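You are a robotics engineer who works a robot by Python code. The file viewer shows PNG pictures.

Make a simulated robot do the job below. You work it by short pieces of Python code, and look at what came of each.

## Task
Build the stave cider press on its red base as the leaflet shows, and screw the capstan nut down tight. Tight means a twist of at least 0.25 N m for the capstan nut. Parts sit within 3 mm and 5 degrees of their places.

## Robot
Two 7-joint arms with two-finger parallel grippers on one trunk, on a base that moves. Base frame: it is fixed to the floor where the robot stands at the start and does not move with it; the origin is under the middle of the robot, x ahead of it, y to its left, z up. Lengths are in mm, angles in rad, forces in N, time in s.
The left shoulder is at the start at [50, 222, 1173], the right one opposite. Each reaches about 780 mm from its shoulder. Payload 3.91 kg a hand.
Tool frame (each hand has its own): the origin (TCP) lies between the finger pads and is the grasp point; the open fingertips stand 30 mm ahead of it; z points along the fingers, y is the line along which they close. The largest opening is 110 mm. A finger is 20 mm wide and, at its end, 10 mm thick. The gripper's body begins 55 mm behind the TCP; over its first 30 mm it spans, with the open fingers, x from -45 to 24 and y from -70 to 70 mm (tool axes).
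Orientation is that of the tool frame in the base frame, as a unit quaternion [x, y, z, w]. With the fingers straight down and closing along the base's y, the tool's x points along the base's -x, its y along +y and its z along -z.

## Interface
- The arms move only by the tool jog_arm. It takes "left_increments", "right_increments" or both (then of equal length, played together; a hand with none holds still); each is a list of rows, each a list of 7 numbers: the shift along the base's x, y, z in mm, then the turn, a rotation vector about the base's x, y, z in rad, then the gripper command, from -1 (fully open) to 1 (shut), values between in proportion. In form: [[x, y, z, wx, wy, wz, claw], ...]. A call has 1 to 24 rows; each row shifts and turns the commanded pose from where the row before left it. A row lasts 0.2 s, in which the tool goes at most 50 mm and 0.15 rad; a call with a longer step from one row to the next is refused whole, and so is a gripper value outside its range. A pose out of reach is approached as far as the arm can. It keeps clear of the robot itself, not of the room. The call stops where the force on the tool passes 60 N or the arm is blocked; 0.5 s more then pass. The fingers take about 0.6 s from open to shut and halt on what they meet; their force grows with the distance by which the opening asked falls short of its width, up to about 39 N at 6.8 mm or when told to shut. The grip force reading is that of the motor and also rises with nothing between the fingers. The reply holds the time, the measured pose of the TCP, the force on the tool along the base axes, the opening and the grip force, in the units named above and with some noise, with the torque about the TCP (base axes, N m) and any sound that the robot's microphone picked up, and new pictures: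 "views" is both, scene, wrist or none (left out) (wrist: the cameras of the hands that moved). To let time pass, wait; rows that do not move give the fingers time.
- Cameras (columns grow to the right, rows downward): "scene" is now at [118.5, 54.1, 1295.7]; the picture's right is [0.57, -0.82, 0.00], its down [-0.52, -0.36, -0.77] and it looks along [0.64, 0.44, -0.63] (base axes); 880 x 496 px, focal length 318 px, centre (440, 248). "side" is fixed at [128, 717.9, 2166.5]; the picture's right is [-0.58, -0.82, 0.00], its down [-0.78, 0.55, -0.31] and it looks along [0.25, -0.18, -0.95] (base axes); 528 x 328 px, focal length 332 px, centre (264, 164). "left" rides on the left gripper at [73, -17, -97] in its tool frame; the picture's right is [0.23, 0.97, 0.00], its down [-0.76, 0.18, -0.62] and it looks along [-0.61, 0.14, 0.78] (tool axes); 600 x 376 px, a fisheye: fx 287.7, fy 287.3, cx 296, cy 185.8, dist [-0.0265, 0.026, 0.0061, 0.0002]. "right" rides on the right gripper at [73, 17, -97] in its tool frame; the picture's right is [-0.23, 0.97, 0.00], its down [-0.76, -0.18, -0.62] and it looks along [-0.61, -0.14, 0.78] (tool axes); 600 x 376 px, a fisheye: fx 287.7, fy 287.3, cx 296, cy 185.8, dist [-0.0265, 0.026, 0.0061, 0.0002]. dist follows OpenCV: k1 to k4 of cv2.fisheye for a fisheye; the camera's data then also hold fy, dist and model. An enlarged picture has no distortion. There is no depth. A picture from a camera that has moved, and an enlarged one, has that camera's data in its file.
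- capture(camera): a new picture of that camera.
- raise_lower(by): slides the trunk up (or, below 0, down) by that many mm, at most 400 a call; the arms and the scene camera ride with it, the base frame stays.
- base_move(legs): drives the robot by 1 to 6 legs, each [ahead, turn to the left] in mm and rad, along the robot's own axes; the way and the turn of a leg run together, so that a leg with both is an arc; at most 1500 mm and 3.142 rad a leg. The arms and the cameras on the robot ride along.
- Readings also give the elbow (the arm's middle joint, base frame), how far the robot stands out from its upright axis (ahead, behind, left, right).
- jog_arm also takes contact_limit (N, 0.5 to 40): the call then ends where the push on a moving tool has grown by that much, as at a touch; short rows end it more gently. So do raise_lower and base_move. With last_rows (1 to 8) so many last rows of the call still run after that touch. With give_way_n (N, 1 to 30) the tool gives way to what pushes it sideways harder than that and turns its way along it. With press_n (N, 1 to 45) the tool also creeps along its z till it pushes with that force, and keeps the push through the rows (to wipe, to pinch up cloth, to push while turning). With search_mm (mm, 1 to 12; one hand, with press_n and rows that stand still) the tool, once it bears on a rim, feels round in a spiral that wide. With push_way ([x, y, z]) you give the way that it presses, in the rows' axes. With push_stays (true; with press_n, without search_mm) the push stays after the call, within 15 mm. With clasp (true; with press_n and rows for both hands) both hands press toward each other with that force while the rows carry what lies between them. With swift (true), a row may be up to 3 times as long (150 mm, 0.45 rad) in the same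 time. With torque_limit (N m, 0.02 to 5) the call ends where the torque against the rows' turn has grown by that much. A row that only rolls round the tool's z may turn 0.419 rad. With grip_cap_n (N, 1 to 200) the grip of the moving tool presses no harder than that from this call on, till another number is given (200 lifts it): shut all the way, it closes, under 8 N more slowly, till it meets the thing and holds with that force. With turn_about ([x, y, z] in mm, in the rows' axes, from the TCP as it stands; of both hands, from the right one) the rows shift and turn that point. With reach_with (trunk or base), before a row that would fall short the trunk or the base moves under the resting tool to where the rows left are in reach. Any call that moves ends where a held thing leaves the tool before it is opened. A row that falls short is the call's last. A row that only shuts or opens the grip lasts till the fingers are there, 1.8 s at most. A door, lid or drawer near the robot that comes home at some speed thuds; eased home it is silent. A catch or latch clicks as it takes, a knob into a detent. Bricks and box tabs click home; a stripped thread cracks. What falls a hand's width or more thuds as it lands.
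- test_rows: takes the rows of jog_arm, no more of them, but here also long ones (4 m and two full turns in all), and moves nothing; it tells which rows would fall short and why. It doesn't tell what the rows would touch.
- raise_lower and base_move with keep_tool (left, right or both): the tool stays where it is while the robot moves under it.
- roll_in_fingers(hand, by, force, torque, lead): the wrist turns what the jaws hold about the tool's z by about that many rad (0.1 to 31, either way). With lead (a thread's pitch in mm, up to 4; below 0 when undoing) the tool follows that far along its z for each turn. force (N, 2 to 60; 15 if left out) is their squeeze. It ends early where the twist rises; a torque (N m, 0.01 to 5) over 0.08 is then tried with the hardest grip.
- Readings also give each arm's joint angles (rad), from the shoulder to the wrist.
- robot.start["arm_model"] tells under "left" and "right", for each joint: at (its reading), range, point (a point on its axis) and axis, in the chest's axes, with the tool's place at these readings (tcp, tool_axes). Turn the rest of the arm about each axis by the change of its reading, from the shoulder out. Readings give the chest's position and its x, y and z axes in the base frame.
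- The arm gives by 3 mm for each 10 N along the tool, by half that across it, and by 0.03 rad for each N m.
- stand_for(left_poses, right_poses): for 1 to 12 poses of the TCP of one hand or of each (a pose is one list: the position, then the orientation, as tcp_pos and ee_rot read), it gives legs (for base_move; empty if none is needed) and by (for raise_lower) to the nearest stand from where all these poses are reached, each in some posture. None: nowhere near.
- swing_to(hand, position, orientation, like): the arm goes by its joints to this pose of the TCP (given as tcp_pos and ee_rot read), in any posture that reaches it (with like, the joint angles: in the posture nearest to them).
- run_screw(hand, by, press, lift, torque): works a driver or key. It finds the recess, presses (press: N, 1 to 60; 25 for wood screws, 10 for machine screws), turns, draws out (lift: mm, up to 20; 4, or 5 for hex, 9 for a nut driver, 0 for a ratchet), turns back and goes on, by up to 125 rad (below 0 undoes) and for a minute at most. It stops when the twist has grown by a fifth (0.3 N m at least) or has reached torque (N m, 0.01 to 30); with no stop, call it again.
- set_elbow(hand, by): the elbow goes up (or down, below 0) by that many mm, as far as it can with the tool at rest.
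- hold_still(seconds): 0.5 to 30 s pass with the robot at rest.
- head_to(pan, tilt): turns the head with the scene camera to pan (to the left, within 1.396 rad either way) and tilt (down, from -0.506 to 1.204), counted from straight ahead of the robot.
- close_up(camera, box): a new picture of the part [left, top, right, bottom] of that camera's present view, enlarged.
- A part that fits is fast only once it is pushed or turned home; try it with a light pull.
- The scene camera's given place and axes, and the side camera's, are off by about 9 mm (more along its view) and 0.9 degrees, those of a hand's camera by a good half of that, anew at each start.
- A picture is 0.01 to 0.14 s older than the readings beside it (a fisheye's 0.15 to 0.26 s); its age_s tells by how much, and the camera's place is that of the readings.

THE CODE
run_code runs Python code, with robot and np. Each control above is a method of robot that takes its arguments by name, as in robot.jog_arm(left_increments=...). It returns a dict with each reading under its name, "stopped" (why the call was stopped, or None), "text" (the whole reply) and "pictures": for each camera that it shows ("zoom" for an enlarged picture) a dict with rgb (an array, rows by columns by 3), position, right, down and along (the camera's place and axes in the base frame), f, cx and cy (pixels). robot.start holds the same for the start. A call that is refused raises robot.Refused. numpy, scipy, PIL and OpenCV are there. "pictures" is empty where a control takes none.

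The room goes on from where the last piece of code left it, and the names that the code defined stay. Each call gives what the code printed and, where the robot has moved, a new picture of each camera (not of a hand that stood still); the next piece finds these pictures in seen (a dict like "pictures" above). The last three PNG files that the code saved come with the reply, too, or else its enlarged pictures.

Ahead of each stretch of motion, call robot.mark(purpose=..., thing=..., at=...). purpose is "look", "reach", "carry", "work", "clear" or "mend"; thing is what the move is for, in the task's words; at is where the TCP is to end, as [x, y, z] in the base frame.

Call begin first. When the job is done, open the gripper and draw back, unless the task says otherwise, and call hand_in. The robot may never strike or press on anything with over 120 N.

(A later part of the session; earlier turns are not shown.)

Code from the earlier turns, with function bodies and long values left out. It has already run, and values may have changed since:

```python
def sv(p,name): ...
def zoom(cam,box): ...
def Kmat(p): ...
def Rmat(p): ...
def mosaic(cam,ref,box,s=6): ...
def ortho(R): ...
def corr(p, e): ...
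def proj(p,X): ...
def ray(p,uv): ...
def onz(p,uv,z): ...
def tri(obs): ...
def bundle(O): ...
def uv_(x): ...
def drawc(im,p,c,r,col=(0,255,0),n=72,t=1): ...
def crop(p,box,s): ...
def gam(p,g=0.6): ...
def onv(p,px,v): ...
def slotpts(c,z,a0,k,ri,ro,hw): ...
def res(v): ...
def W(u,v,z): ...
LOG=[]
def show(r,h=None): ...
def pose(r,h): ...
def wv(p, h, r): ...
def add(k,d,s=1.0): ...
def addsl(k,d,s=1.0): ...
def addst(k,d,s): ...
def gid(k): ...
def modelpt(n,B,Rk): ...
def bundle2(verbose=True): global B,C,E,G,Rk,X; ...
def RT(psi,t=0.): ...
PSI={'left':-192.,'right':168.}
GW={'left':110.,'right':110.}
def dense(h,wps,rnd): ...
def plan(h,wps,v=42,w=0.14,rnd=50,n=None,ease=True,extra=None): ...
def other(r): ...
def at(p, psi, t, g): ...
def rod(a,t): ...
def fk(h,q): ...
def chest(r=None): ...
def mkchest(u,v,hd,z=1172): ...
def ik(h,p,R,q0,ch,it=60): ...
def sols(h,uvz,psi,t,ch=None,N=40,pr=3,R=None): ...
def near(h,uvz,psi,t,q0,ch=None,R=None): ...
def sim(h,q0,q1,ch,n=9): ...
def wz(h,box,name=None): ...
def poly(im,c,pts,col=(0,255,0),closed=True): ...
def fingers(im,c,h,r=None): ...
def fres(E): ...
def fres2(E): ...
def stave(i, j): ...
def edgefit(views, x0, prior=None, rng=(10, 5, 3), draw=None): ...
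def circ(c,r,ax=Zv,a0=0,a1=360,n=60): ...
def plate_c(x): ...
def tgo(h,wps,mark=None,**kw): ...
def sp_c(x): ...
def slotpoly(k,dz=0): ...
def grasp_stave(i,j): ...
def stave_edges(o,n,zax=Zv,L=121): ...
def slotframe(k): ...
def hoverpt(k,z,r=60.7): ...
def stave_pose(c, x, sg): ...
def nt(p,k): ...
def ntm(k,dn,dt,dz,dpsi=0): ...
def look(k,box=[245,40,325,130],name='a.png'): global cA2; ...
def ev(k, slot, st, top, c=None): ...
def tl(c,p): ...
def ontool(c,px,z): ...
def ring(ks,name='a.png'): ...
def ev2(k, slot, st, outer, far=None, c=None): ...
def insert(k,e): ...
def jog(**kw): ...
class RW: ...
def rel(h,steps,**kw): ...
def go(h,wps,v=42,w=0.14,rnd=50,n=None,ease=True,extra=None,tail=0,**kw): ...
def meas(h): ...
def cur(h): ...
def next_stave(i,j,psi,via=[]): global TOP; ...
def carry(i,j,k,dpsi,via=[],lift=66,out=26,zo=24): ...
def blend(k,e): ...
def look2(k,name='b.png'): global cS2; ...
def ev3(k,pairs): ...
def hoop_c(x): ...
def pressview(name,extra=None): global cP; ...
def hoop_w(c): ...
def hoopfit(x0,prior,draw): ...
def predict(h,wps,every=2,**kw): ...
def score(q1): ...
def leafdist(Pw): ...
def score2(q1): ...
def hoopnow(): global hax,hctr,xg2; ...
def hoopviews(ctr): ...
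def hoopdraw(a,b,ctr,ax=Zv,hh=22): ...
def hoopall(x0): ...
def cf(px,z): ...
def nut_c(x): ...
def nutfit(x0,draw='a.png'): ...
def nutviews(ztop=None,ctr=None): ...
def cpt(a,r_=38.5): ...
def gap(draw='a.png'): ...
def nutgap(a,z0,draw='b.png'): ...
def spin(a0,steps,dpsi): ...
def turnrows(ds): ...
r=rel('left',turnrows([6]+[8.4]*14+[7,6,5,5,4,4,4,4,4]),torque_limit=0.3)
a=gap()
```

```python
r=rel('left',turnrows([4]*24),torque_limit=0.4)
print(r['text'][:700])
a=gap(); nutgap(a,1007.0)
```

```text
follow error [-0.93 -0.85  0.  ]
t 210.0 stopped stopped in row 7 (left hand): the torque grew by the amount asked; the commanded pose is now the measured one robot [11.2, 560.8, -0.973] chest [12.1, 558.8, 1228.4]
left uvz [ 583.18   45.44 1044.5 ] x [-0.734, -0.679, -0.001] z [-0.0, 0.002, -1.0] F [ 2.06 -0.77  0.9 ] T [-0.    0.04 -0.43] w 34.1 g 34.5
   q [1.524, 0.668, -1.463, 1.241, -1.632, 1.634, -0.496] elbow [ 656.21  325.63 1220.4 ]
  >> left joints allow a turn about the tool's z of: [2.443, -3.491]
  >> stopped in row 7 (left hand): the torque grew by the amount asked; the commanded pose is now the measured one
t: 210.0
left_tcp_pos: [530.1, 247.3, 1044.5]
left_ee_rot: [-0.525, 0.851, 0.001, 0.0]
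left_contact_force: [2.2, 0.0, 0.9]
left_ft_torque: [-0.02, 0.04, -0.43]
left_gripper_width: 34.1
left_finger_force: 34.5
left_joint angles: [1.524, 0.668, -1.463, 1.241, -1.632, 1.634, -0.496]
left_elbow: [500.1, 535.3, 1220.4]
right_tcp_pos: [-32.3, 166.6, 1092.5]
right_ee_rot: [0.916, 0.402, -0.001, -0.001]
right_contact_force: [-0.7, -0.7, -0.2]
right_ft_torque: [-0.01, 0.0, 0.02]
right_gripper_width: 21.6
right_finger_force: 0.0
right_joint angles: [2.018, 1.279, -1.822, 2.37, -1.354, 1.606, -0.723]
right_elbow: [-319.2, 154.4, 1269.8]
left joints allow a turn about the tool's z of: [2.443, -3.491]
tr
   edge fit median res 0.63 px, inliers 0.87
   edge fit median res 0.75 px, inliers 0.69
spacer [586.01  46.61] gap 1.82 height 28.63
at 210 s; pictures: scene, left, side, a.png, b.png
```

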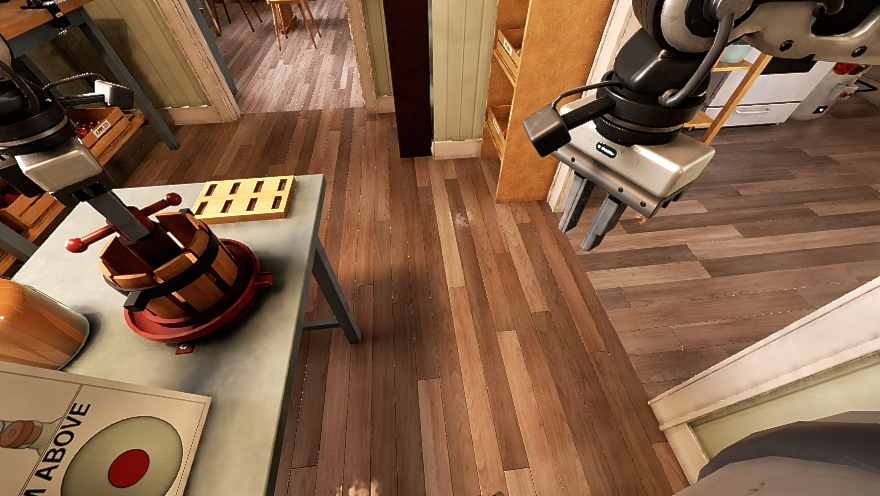

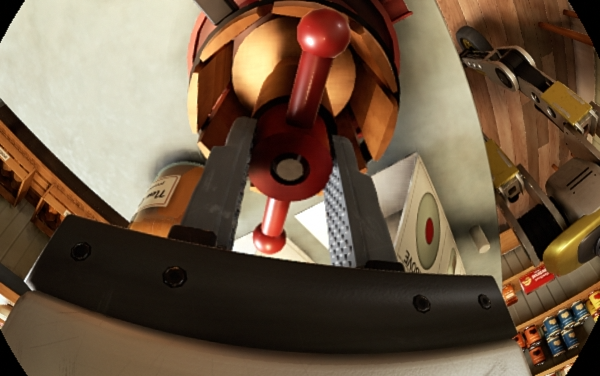

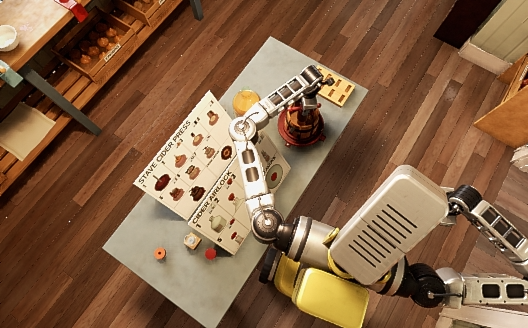

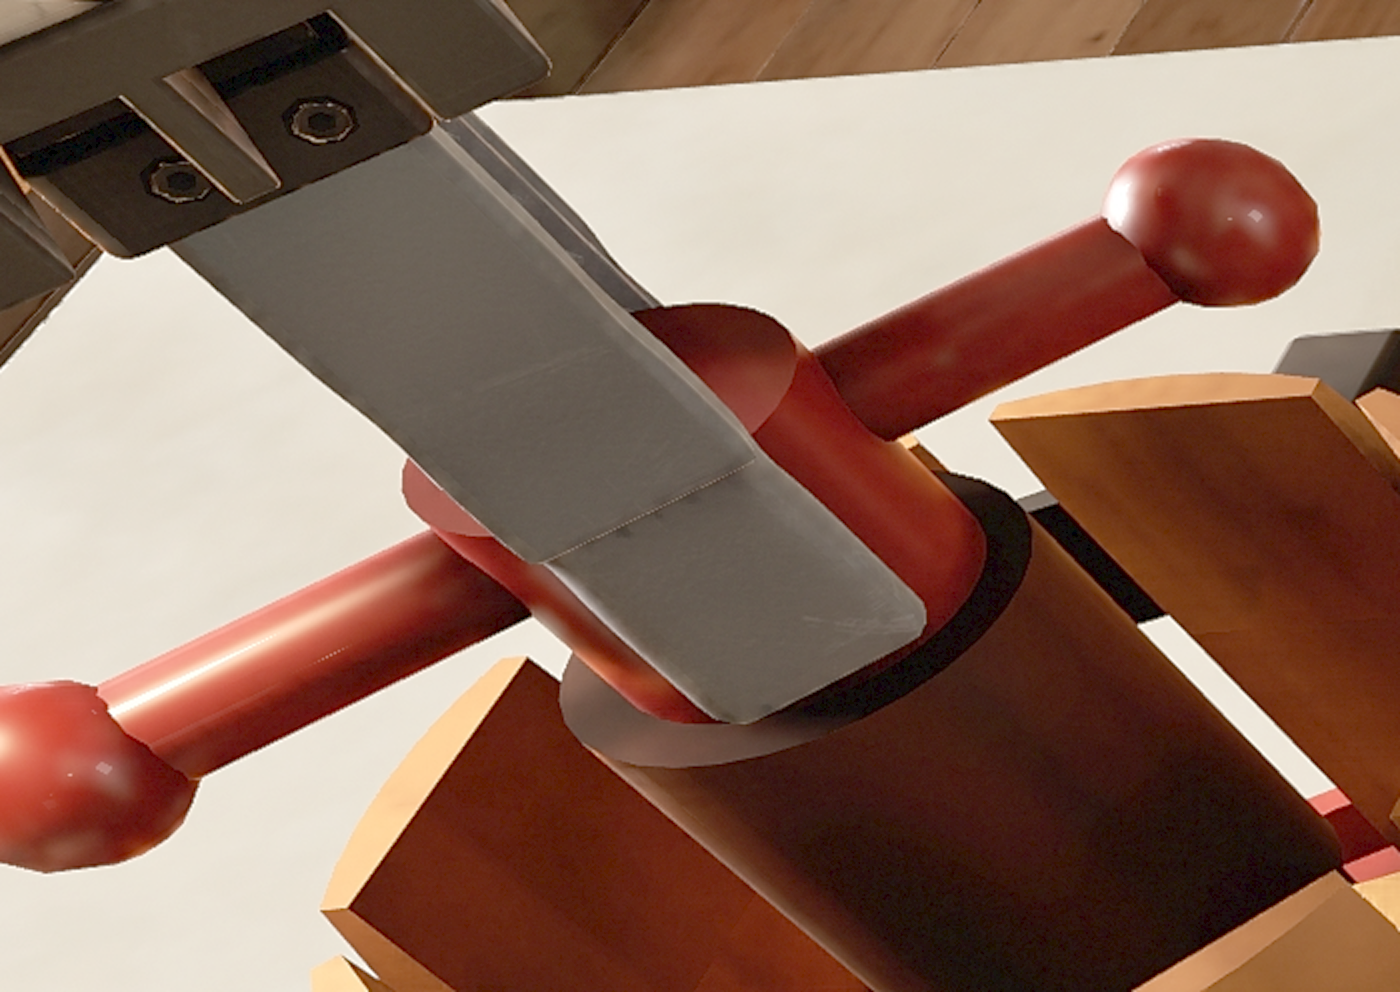

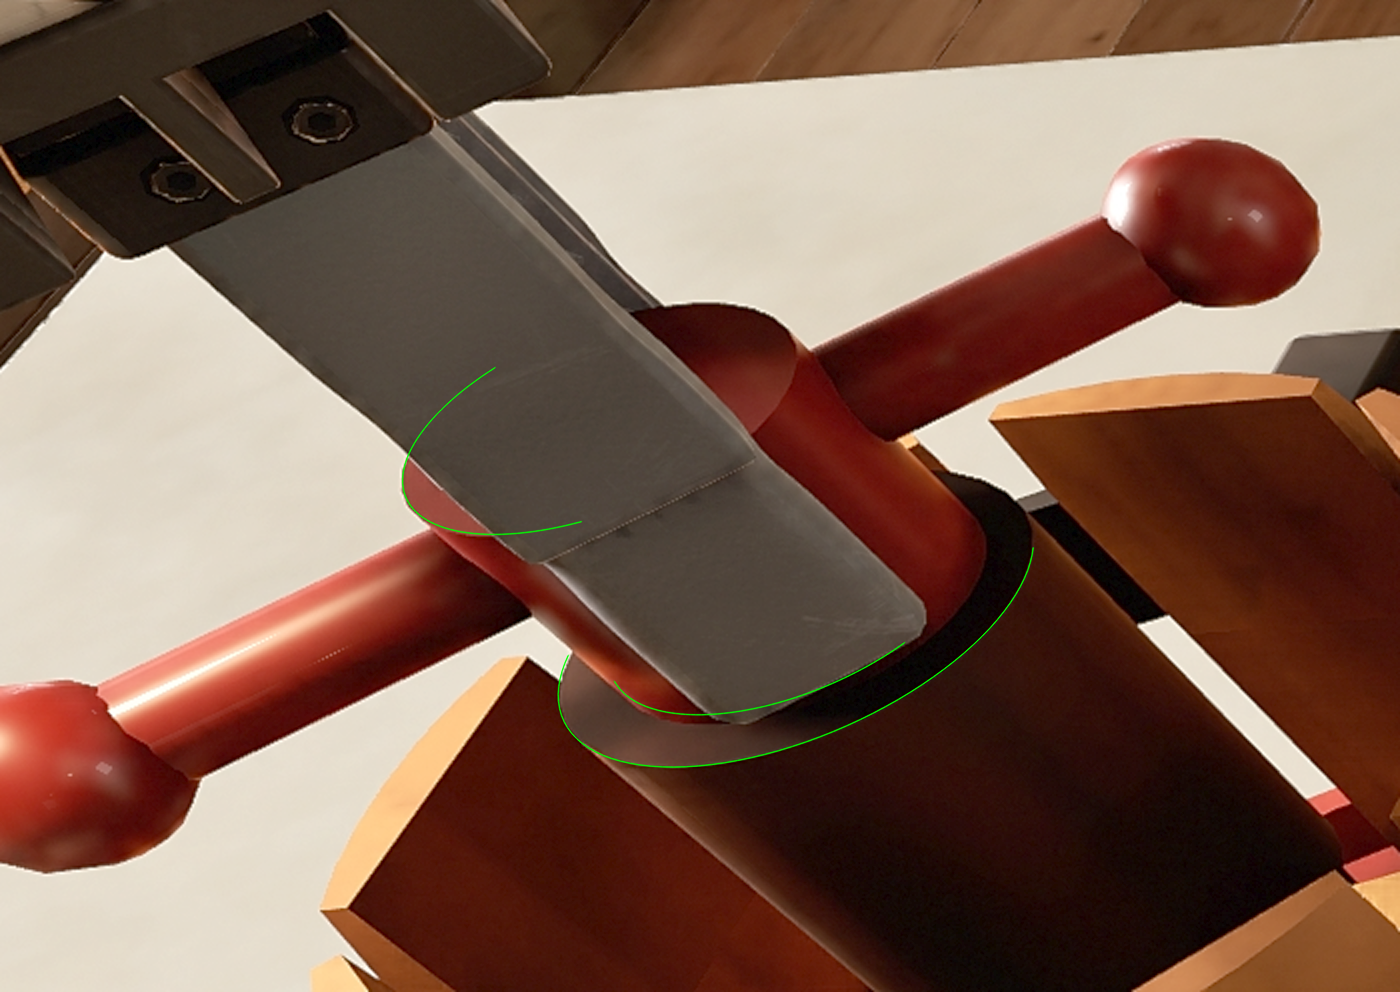

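```python
print(r['text'])
print(type(LOG),len(LOG))
for x in LOG[-22:]:
    try: print(x['t'],x['left_ft_torque'],x['left_contact_force'],x['left_gripper_width'],x['left_joint angles'][-1],x['stopped'])
    except Exception as e: print(type(x),str(x)[:200])
print(cur('left'),meas('left'),PSI)
```

```text
t: 210.0
left_tcp_pos: [530.1, 247.3, 1044.5]
left_ee_rot: [-0.525, 0.851, 0.001, 0.0]
left_contact_force: [2.2, 0.0, 0.9]
left_ft_torque: [-0.02, 0.04, -0.43]
left_gripper_width: 34.1
left_finger_force: 34.5
left_joint angles: [1.524, 0.668, -1.463, 1.241, -1.632, 1.634, -0.496]
left_elbow: [500.1, 535.3, 1220.4]
right_tcp_pos: [-32.3, 166.6, 1092.5]
right_ee_rot: [0.916, 0.402, -0.001, -0.001]
right_contact_force: [-0.7, -0.7, -0.2]
right_ft_torque: [-0.01, 0.0, 0.02]
right_gripper_width: 21.6
right_finger_force: 0.0
right_joint angles: [2.018, 1.279, -1.822, 2.37, -1.354, 1.606, -0.723]
right_elbow: [-319.2, 154.4, 1269.8]
left joints allow a turn about the tool's z of: [2.443, -3.491]
trunk travel left (down, up): [-470.0, 13.0]
robot x, y, heading: [11.2, 560.8, -0.973]
stands out: [625.0, 293.0, 456.0, 564.0]
chest position: [12.1, 558.8, 1228.4]
chest axes: [[0.5646, -0.8254, -0.0001], [0.8254, 0.5646, -0.0002], [0.0002, 0.0, 1.0]]
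head pan, tilt: [-0.36, 0.878]
stopped in row 7 (left hand): the torque grew by the amount asked; the commanded pose is now the measured one
<class 'list'> 73
149.7 [0.01, 0.01, 0.01] [0.4, 0.1, 0.3] 34.0 -1.506 None
151.7 [0.14, 0.01, -0.02] [-0.3, 0.1, 0.6] 15.8 -1.552 None
154.0 [0.24, 0.09, 0.01] [0.2, 0.5, -3.7] 15.8 -1.328 None
158.7 [0.23, 0.13, 0.01] [0.7, -0.1, -2.5] 15.8 0.122 None
160.0 [0.19, 0.1, 0.02] [-0.3, 0.5, -2.5] 15.8 0.147 None
163.5 [0.21, 0.09, -0.04] [-0.1, -0.2, -1.5] 15.8 0.127 stopped in row 8 (left hand): the force on the tool changed by as much as was asked; the commanded pose now lies on the row's line, as far along as the tool got
164.0 [-0.01, 0.0, -0.02] [0.3, -0.4, -0.4] 34.4 0.127 None
169.3 [0.02, -0.03, 0.0] [-0.1, 0.0, 0.6] 46.6 -1.023 None
171.5 [-0.02, 0.03, 0.01] [0.1, -0.8, -0.5] 34.1 -0.979 None
176.6 [0.01, 0.02, 0.0] [0.0, 0.3, -1.6] 34.1 2.813 None
178.6 [-0.01, -0.01, 0.04] [-1.1, 1.0, -2.5] 34.1 2.812 None
180.1 [0.0, -0.01, 0.02] [-0.2, -0.1, -2.7] 34.1 2.868 None
182.7 [0.02, 0.07, -0.03] [1.9, 3.7, 1.1] 34.1 2.875 None
187.0 [0.0, -0.02, 0.06] [2.2, 0.5, 0.6] 34.1 -2.705 None
188.0 [0.0, -0.01, 0.01] [0.3, -0.2, 0.2] 46.1 -2.71 None
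190.2 [-0.01, 0.02, -0.01] [0.4, -1.1, -0.3] 0.1 -2.126 None
195.5 [0.01, -0.01, -0.02] [0.6, -0.8, 1.2] 0.1 0.698 None
199.1 [0.0, -0.02, 0.02] [0.3, 1.1, 1.2] 0.1 2.485 None
200.8 [0.0, -0.03, 0.03] [-0.2, 0.4, -0.5] 48.4 2.841 None
202.8 [-0.02, 0.01, -0.03] [2.1, 0.3, 0.7] 35.1 2.841 None
208.1 [-0.06, -0.03, 0.01] [-0.5, 4.2, 2.4] 34.1 -0.072 None
210.0 [-0.02, 0.04, -0.43] [2.2, 0.0, 0.9] 34.1 -0.496 stopped in row 7 (left hand): the torque grew by the amount asked; the commanded pose is now the measured one
[ 583.92   46.11 1044.5  -137.21   -0.06    0.  ] [ 583.18   45.44 1044.5  -137.21   -0.06    0.  ] {'left': np.float64(-208.6), 'right': 27}
at 210 s; pictures: none, as the robot has not moved
```

```python
PSI['left']=float(cur('left')[3])
robot.mark(purpose='work',thing='capstan nut',at=W(583.9,46.1,1044.5).tolist())
r=rel('left',turnrows([0.8,0.7,0.5,0.4,0.3]),torque_limit=1.05)
print(r['text'][:300]); print(cur('left'),meas('left'))
```

```text
follow error [-0.65 -0.71  0.02]
t 211.8 stopped None robot [11.2, 560.9, -0.973] chest [11.8, 559.1, 1228.4]
left uvz [ 583.27   45.4  1044.5 ] x [-0.744, -0.669, -0.0] z [0.0, 0.0, -1.0] F [-1.4   3.94  0.  ] T [-0.02 -0.05  0.45] w 34.1 g 35.2
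   q [1.524, 0.667, -1.463, 1.237, -1.632, 1.634, -0.517] elbow [ 656.21  325.63 1220.4 ]
  >> left joints allow a turn about the tool's z of: [2.443, -3.491]
t: 211.8
left_tcp_pos: [530.2, 247.3, 1044.5]
left_ee_rot: [-0.519, 0.855, 0.0, 0.0]
left_contact_force: [-2.7, 3.2, 0.0]
left_ft_torque: [0.0, -0.05, 0.45]
left_gripper_width: 34.1
left_finger_force: 35.2
left_joint angles: [1.524, 0.667, -1.463, 1.237, -1.632, 1.634, -0.517]
left_elbow: [500.1, 53
[ 583.79   45.97 1044.48 -138.04   -0.      0.  ] [ 583.27   45.4  1044.5  -138.04   -0.      0.  ]
at 212 s; pictures: scene, side
```

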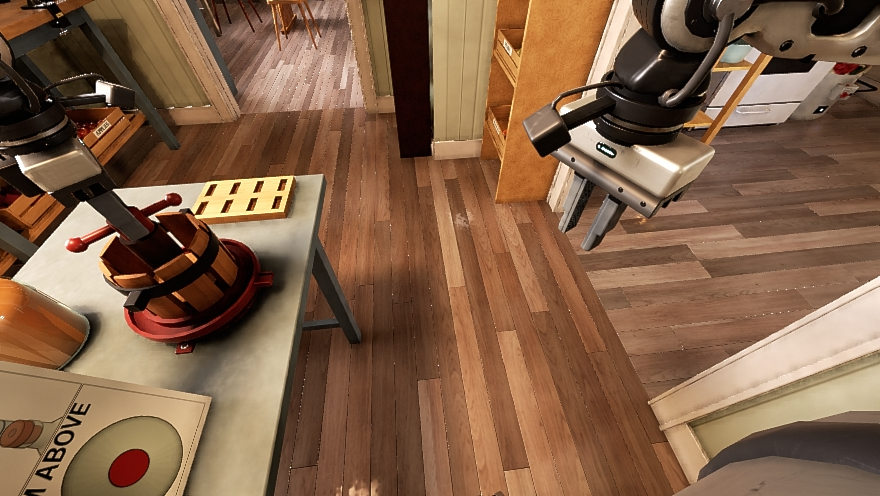

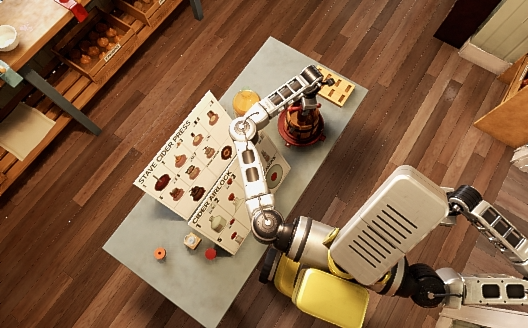

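```python
c=cur('left');PSI['left']=float(c[3]);ps=PSI['left']
wps=[[c[0],c[1],1105,ps,0,62],[470,50,1165,ps,0,70]]
GW['left']=52
tgo('left',wps)   # test only
GW['left']=0
```

```text
6 every row is in reach
at 212 s; pictures: scene, side
```

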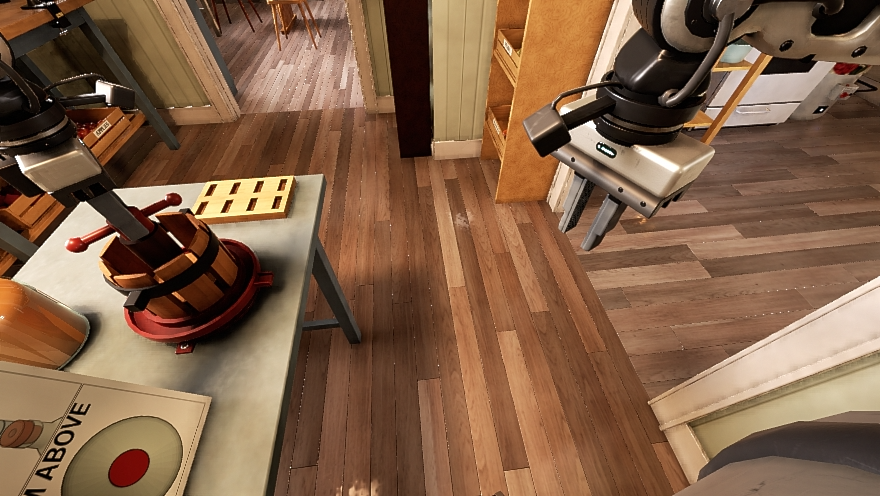

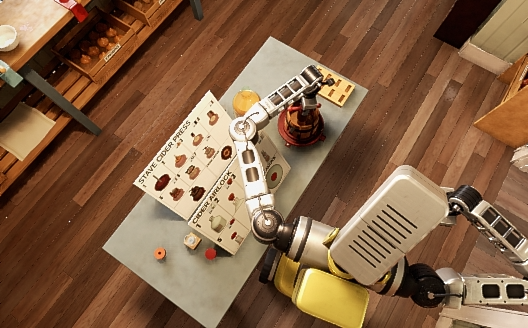

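```python
robot.mark(purpose='clear',thing='capstan nut',at=W(470,50,1170).tolist())
r=rel('left',[[0,0,0,0,54],[0,0,8,0,56],[0,0,24,0,60],[-2,0,34,0,66],[-22,1,28,0,72],[-38,1,17,0,76],[-36,1,11,0,80],[-16,1,4,0,80]])
print(r['text'][-300:])
a=gap(); nutgap(a,1007.0); pressview('c.png')
```

```text
follow error [2.48 0.74 1.92]
t 214.1 stopped None robot [11.2, 560.9, -0.973] chest [12.0, 558.8, 1228.5]
left uvz [ 472.27   50.71 1172.4 ] x [-0.757, -0.653, -0.0] z [0.0, 0.0, -1.0] F [-0.5   0.08  0.4 ] T [ 0.03  0.02 -0.02] w 79.7 g 0.1
   q [1.796, 0.475, -1.482, 1.295, -1.428, 1.806, -0.255] elbow [ 613.3   291.53 1292.8 ]
  >> left joints allow a turn about the tool's z of: [2.618, -3.316]
 z of: [2.618, -3.316]
trunk travel left (down, up): [-470.0, 13.0]
robot x, y, heading: [11.2, 560.9, -0.973]
stands out: [590.0, 293.0, 406.0, 564.0]
chest position: [12.0, 558.8, 1228.5]
chest axes: [[0.5647, -0.8253, 0.0], [0.8253, 0.5647, -0.0001], [0.0, 0.0, 1.0]]
head pan, tilt: [-0.36, 0.88]
   edge fit median res 0.52 px, inliers 0.87
   edge fit median res 0.67 px, inliers 0.78
spacer [586.06  46.66] gap 0.38 height 29.98
at 214 s; pictures: scene, left, side, a.png, b.png, c.png
```

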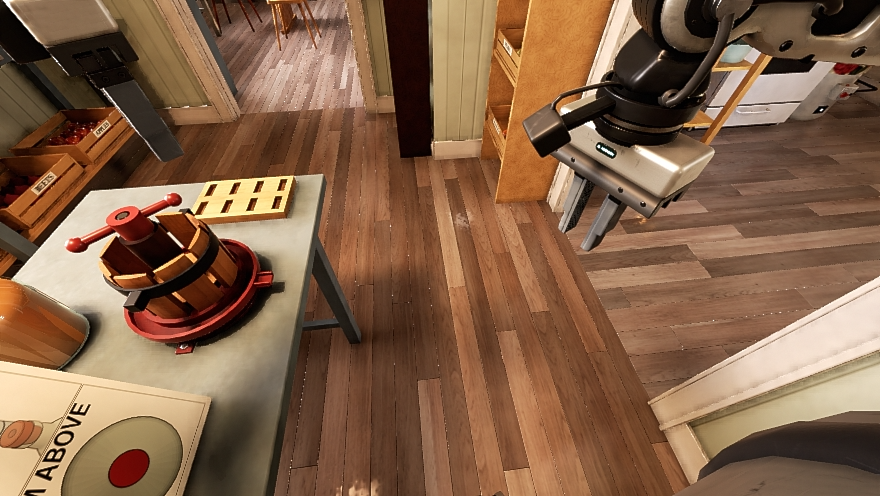

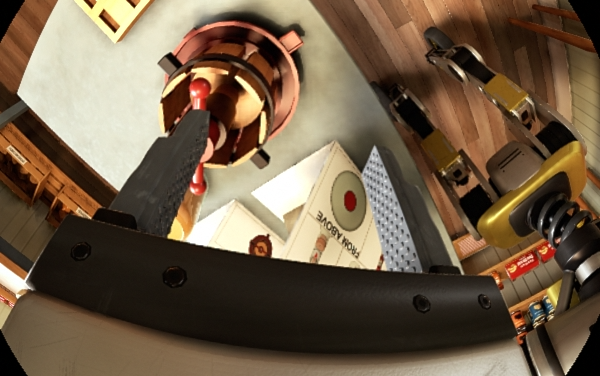

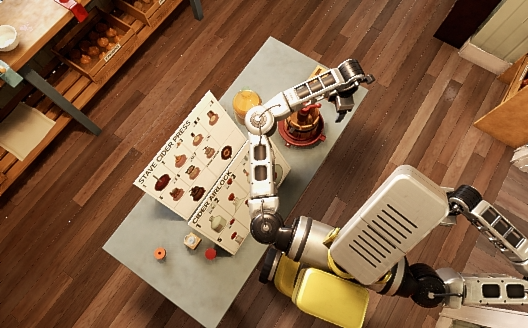

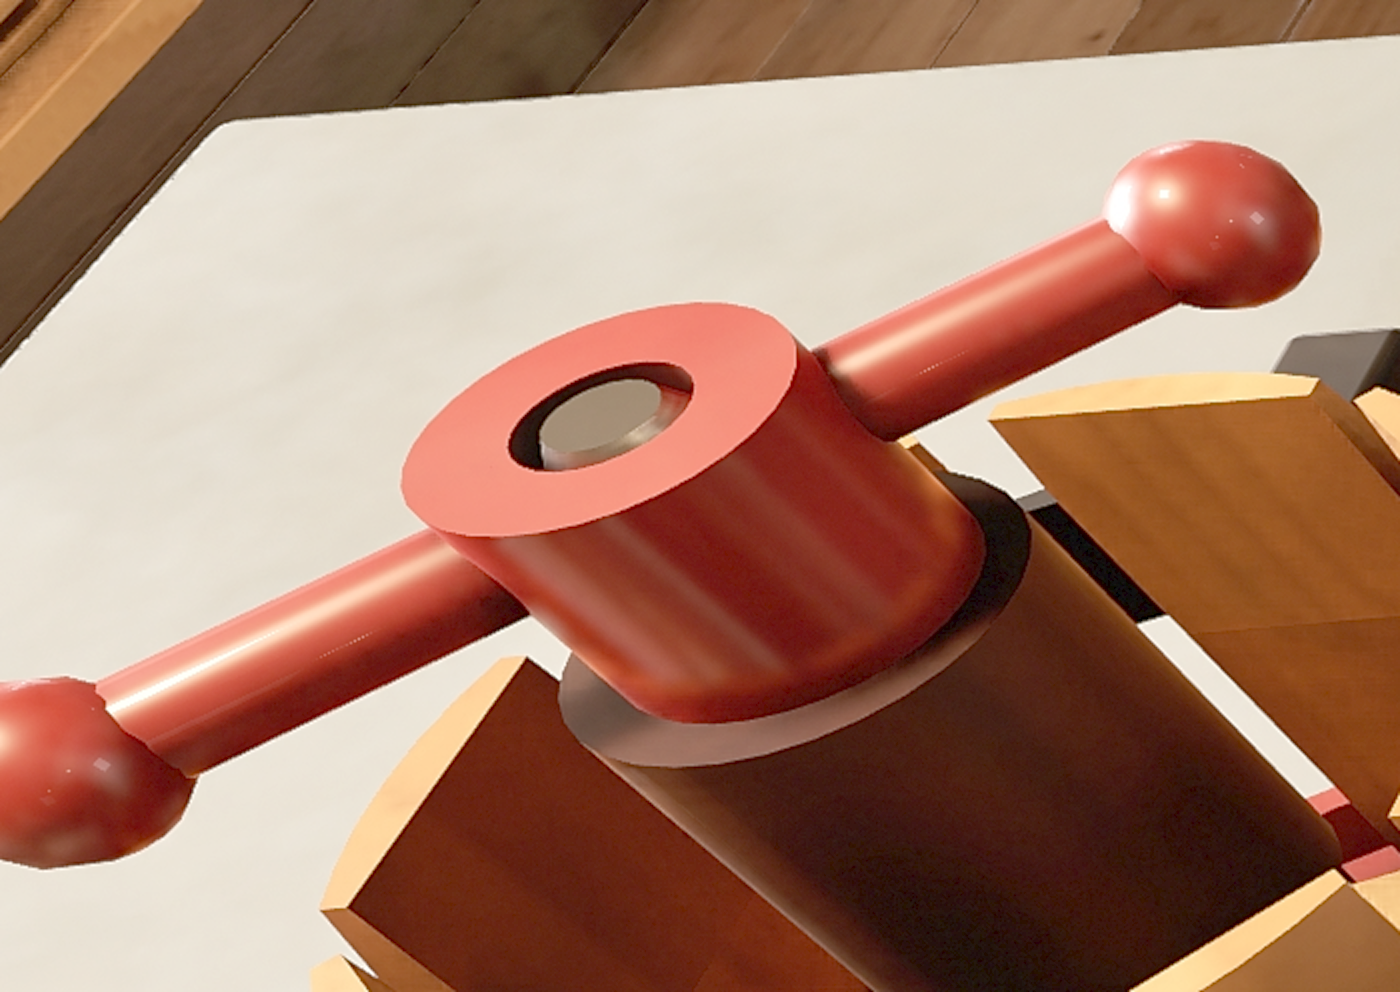

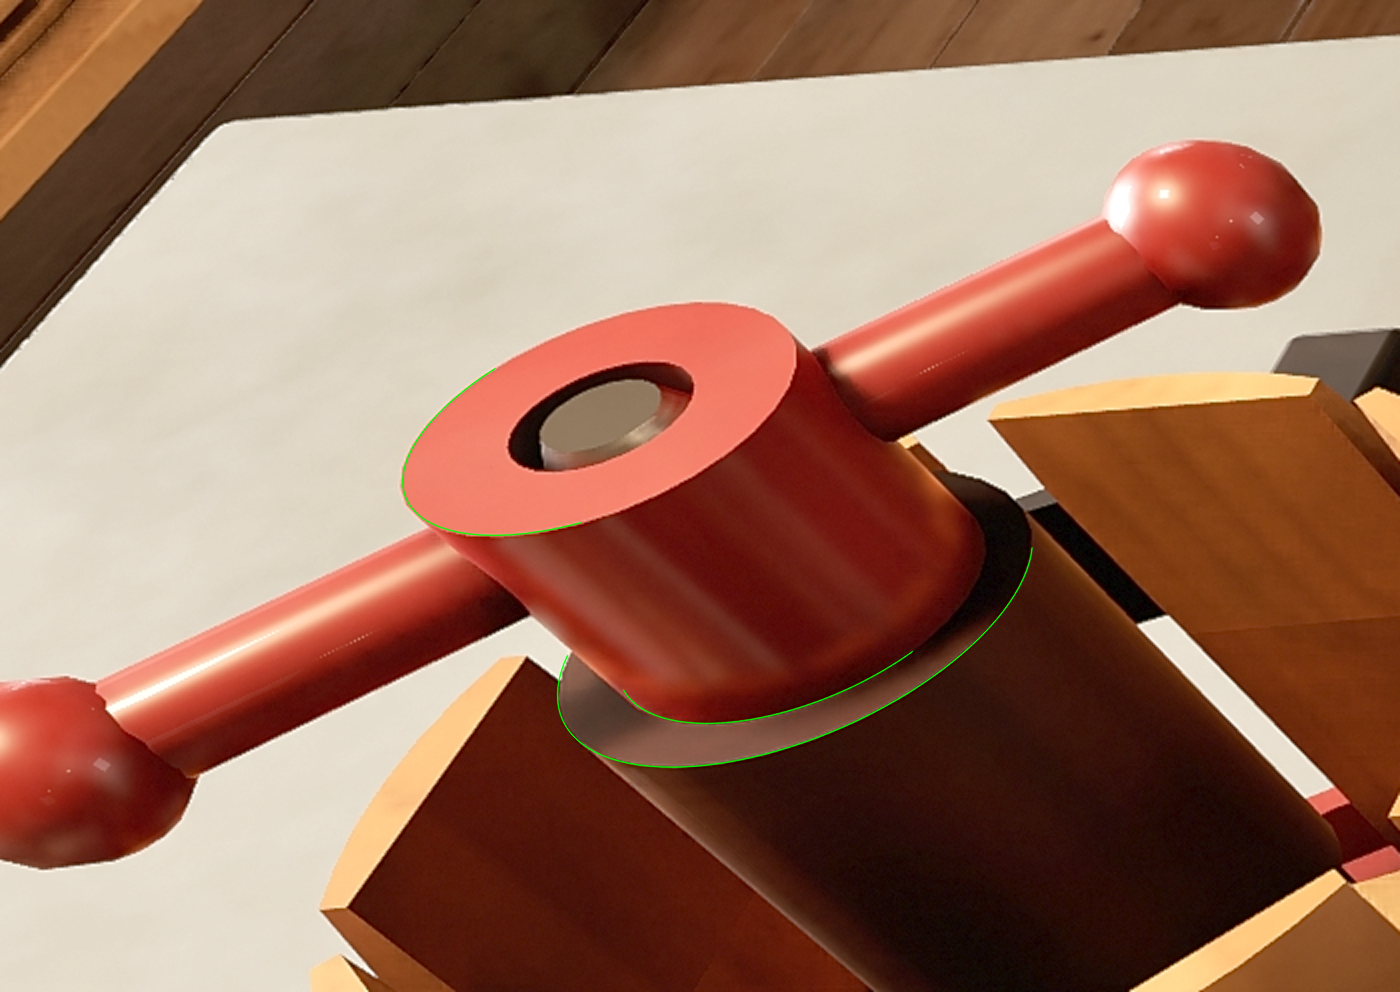

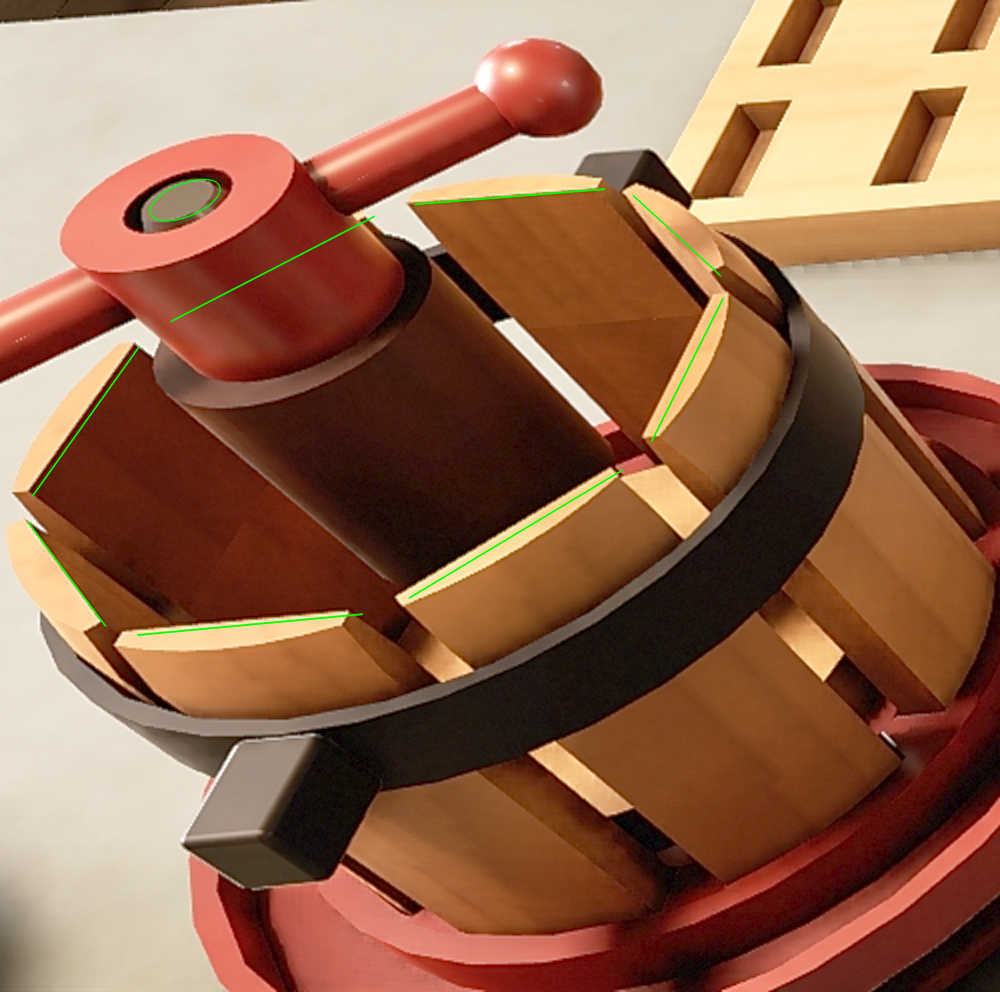

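```python
z1=zoom('side',[125,85,265,225]); sv(z1,'a.png')
z2=zoom('side',[255,80,355,160]); sv(gam(z2,.7),'b.png')
z3=zoom('left',[130,5,330,200]); sv(gam(z3,.7),'c.png')
```

```text
at 214 s; pictures: a.png, b.png, c.png
```

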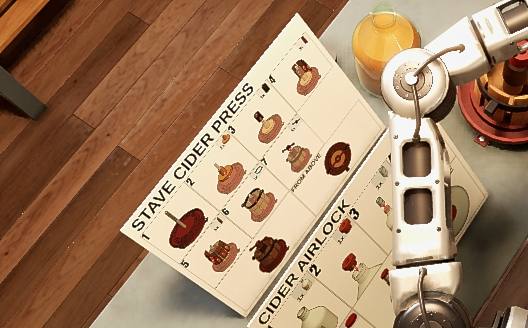

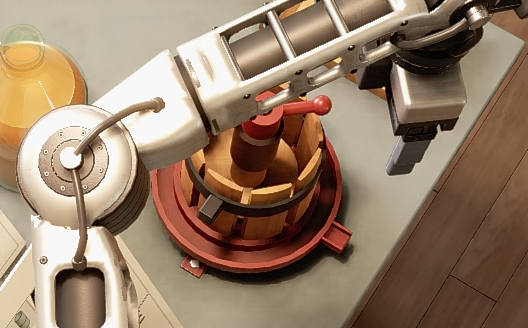

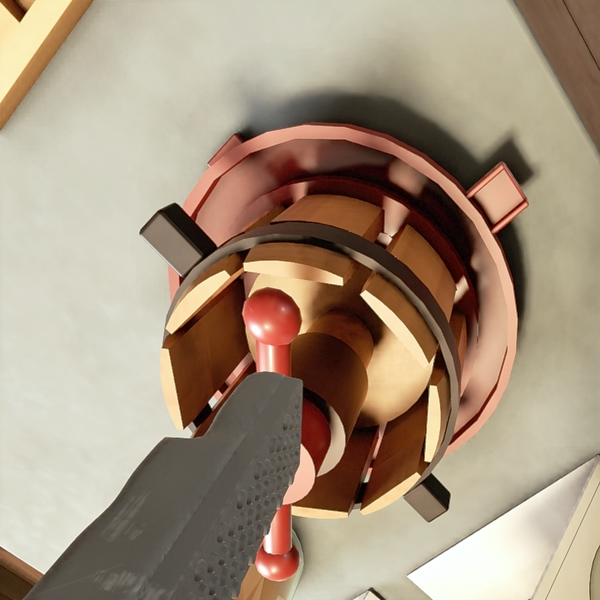

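Request:
hand_in()

```text
Handed in.
```

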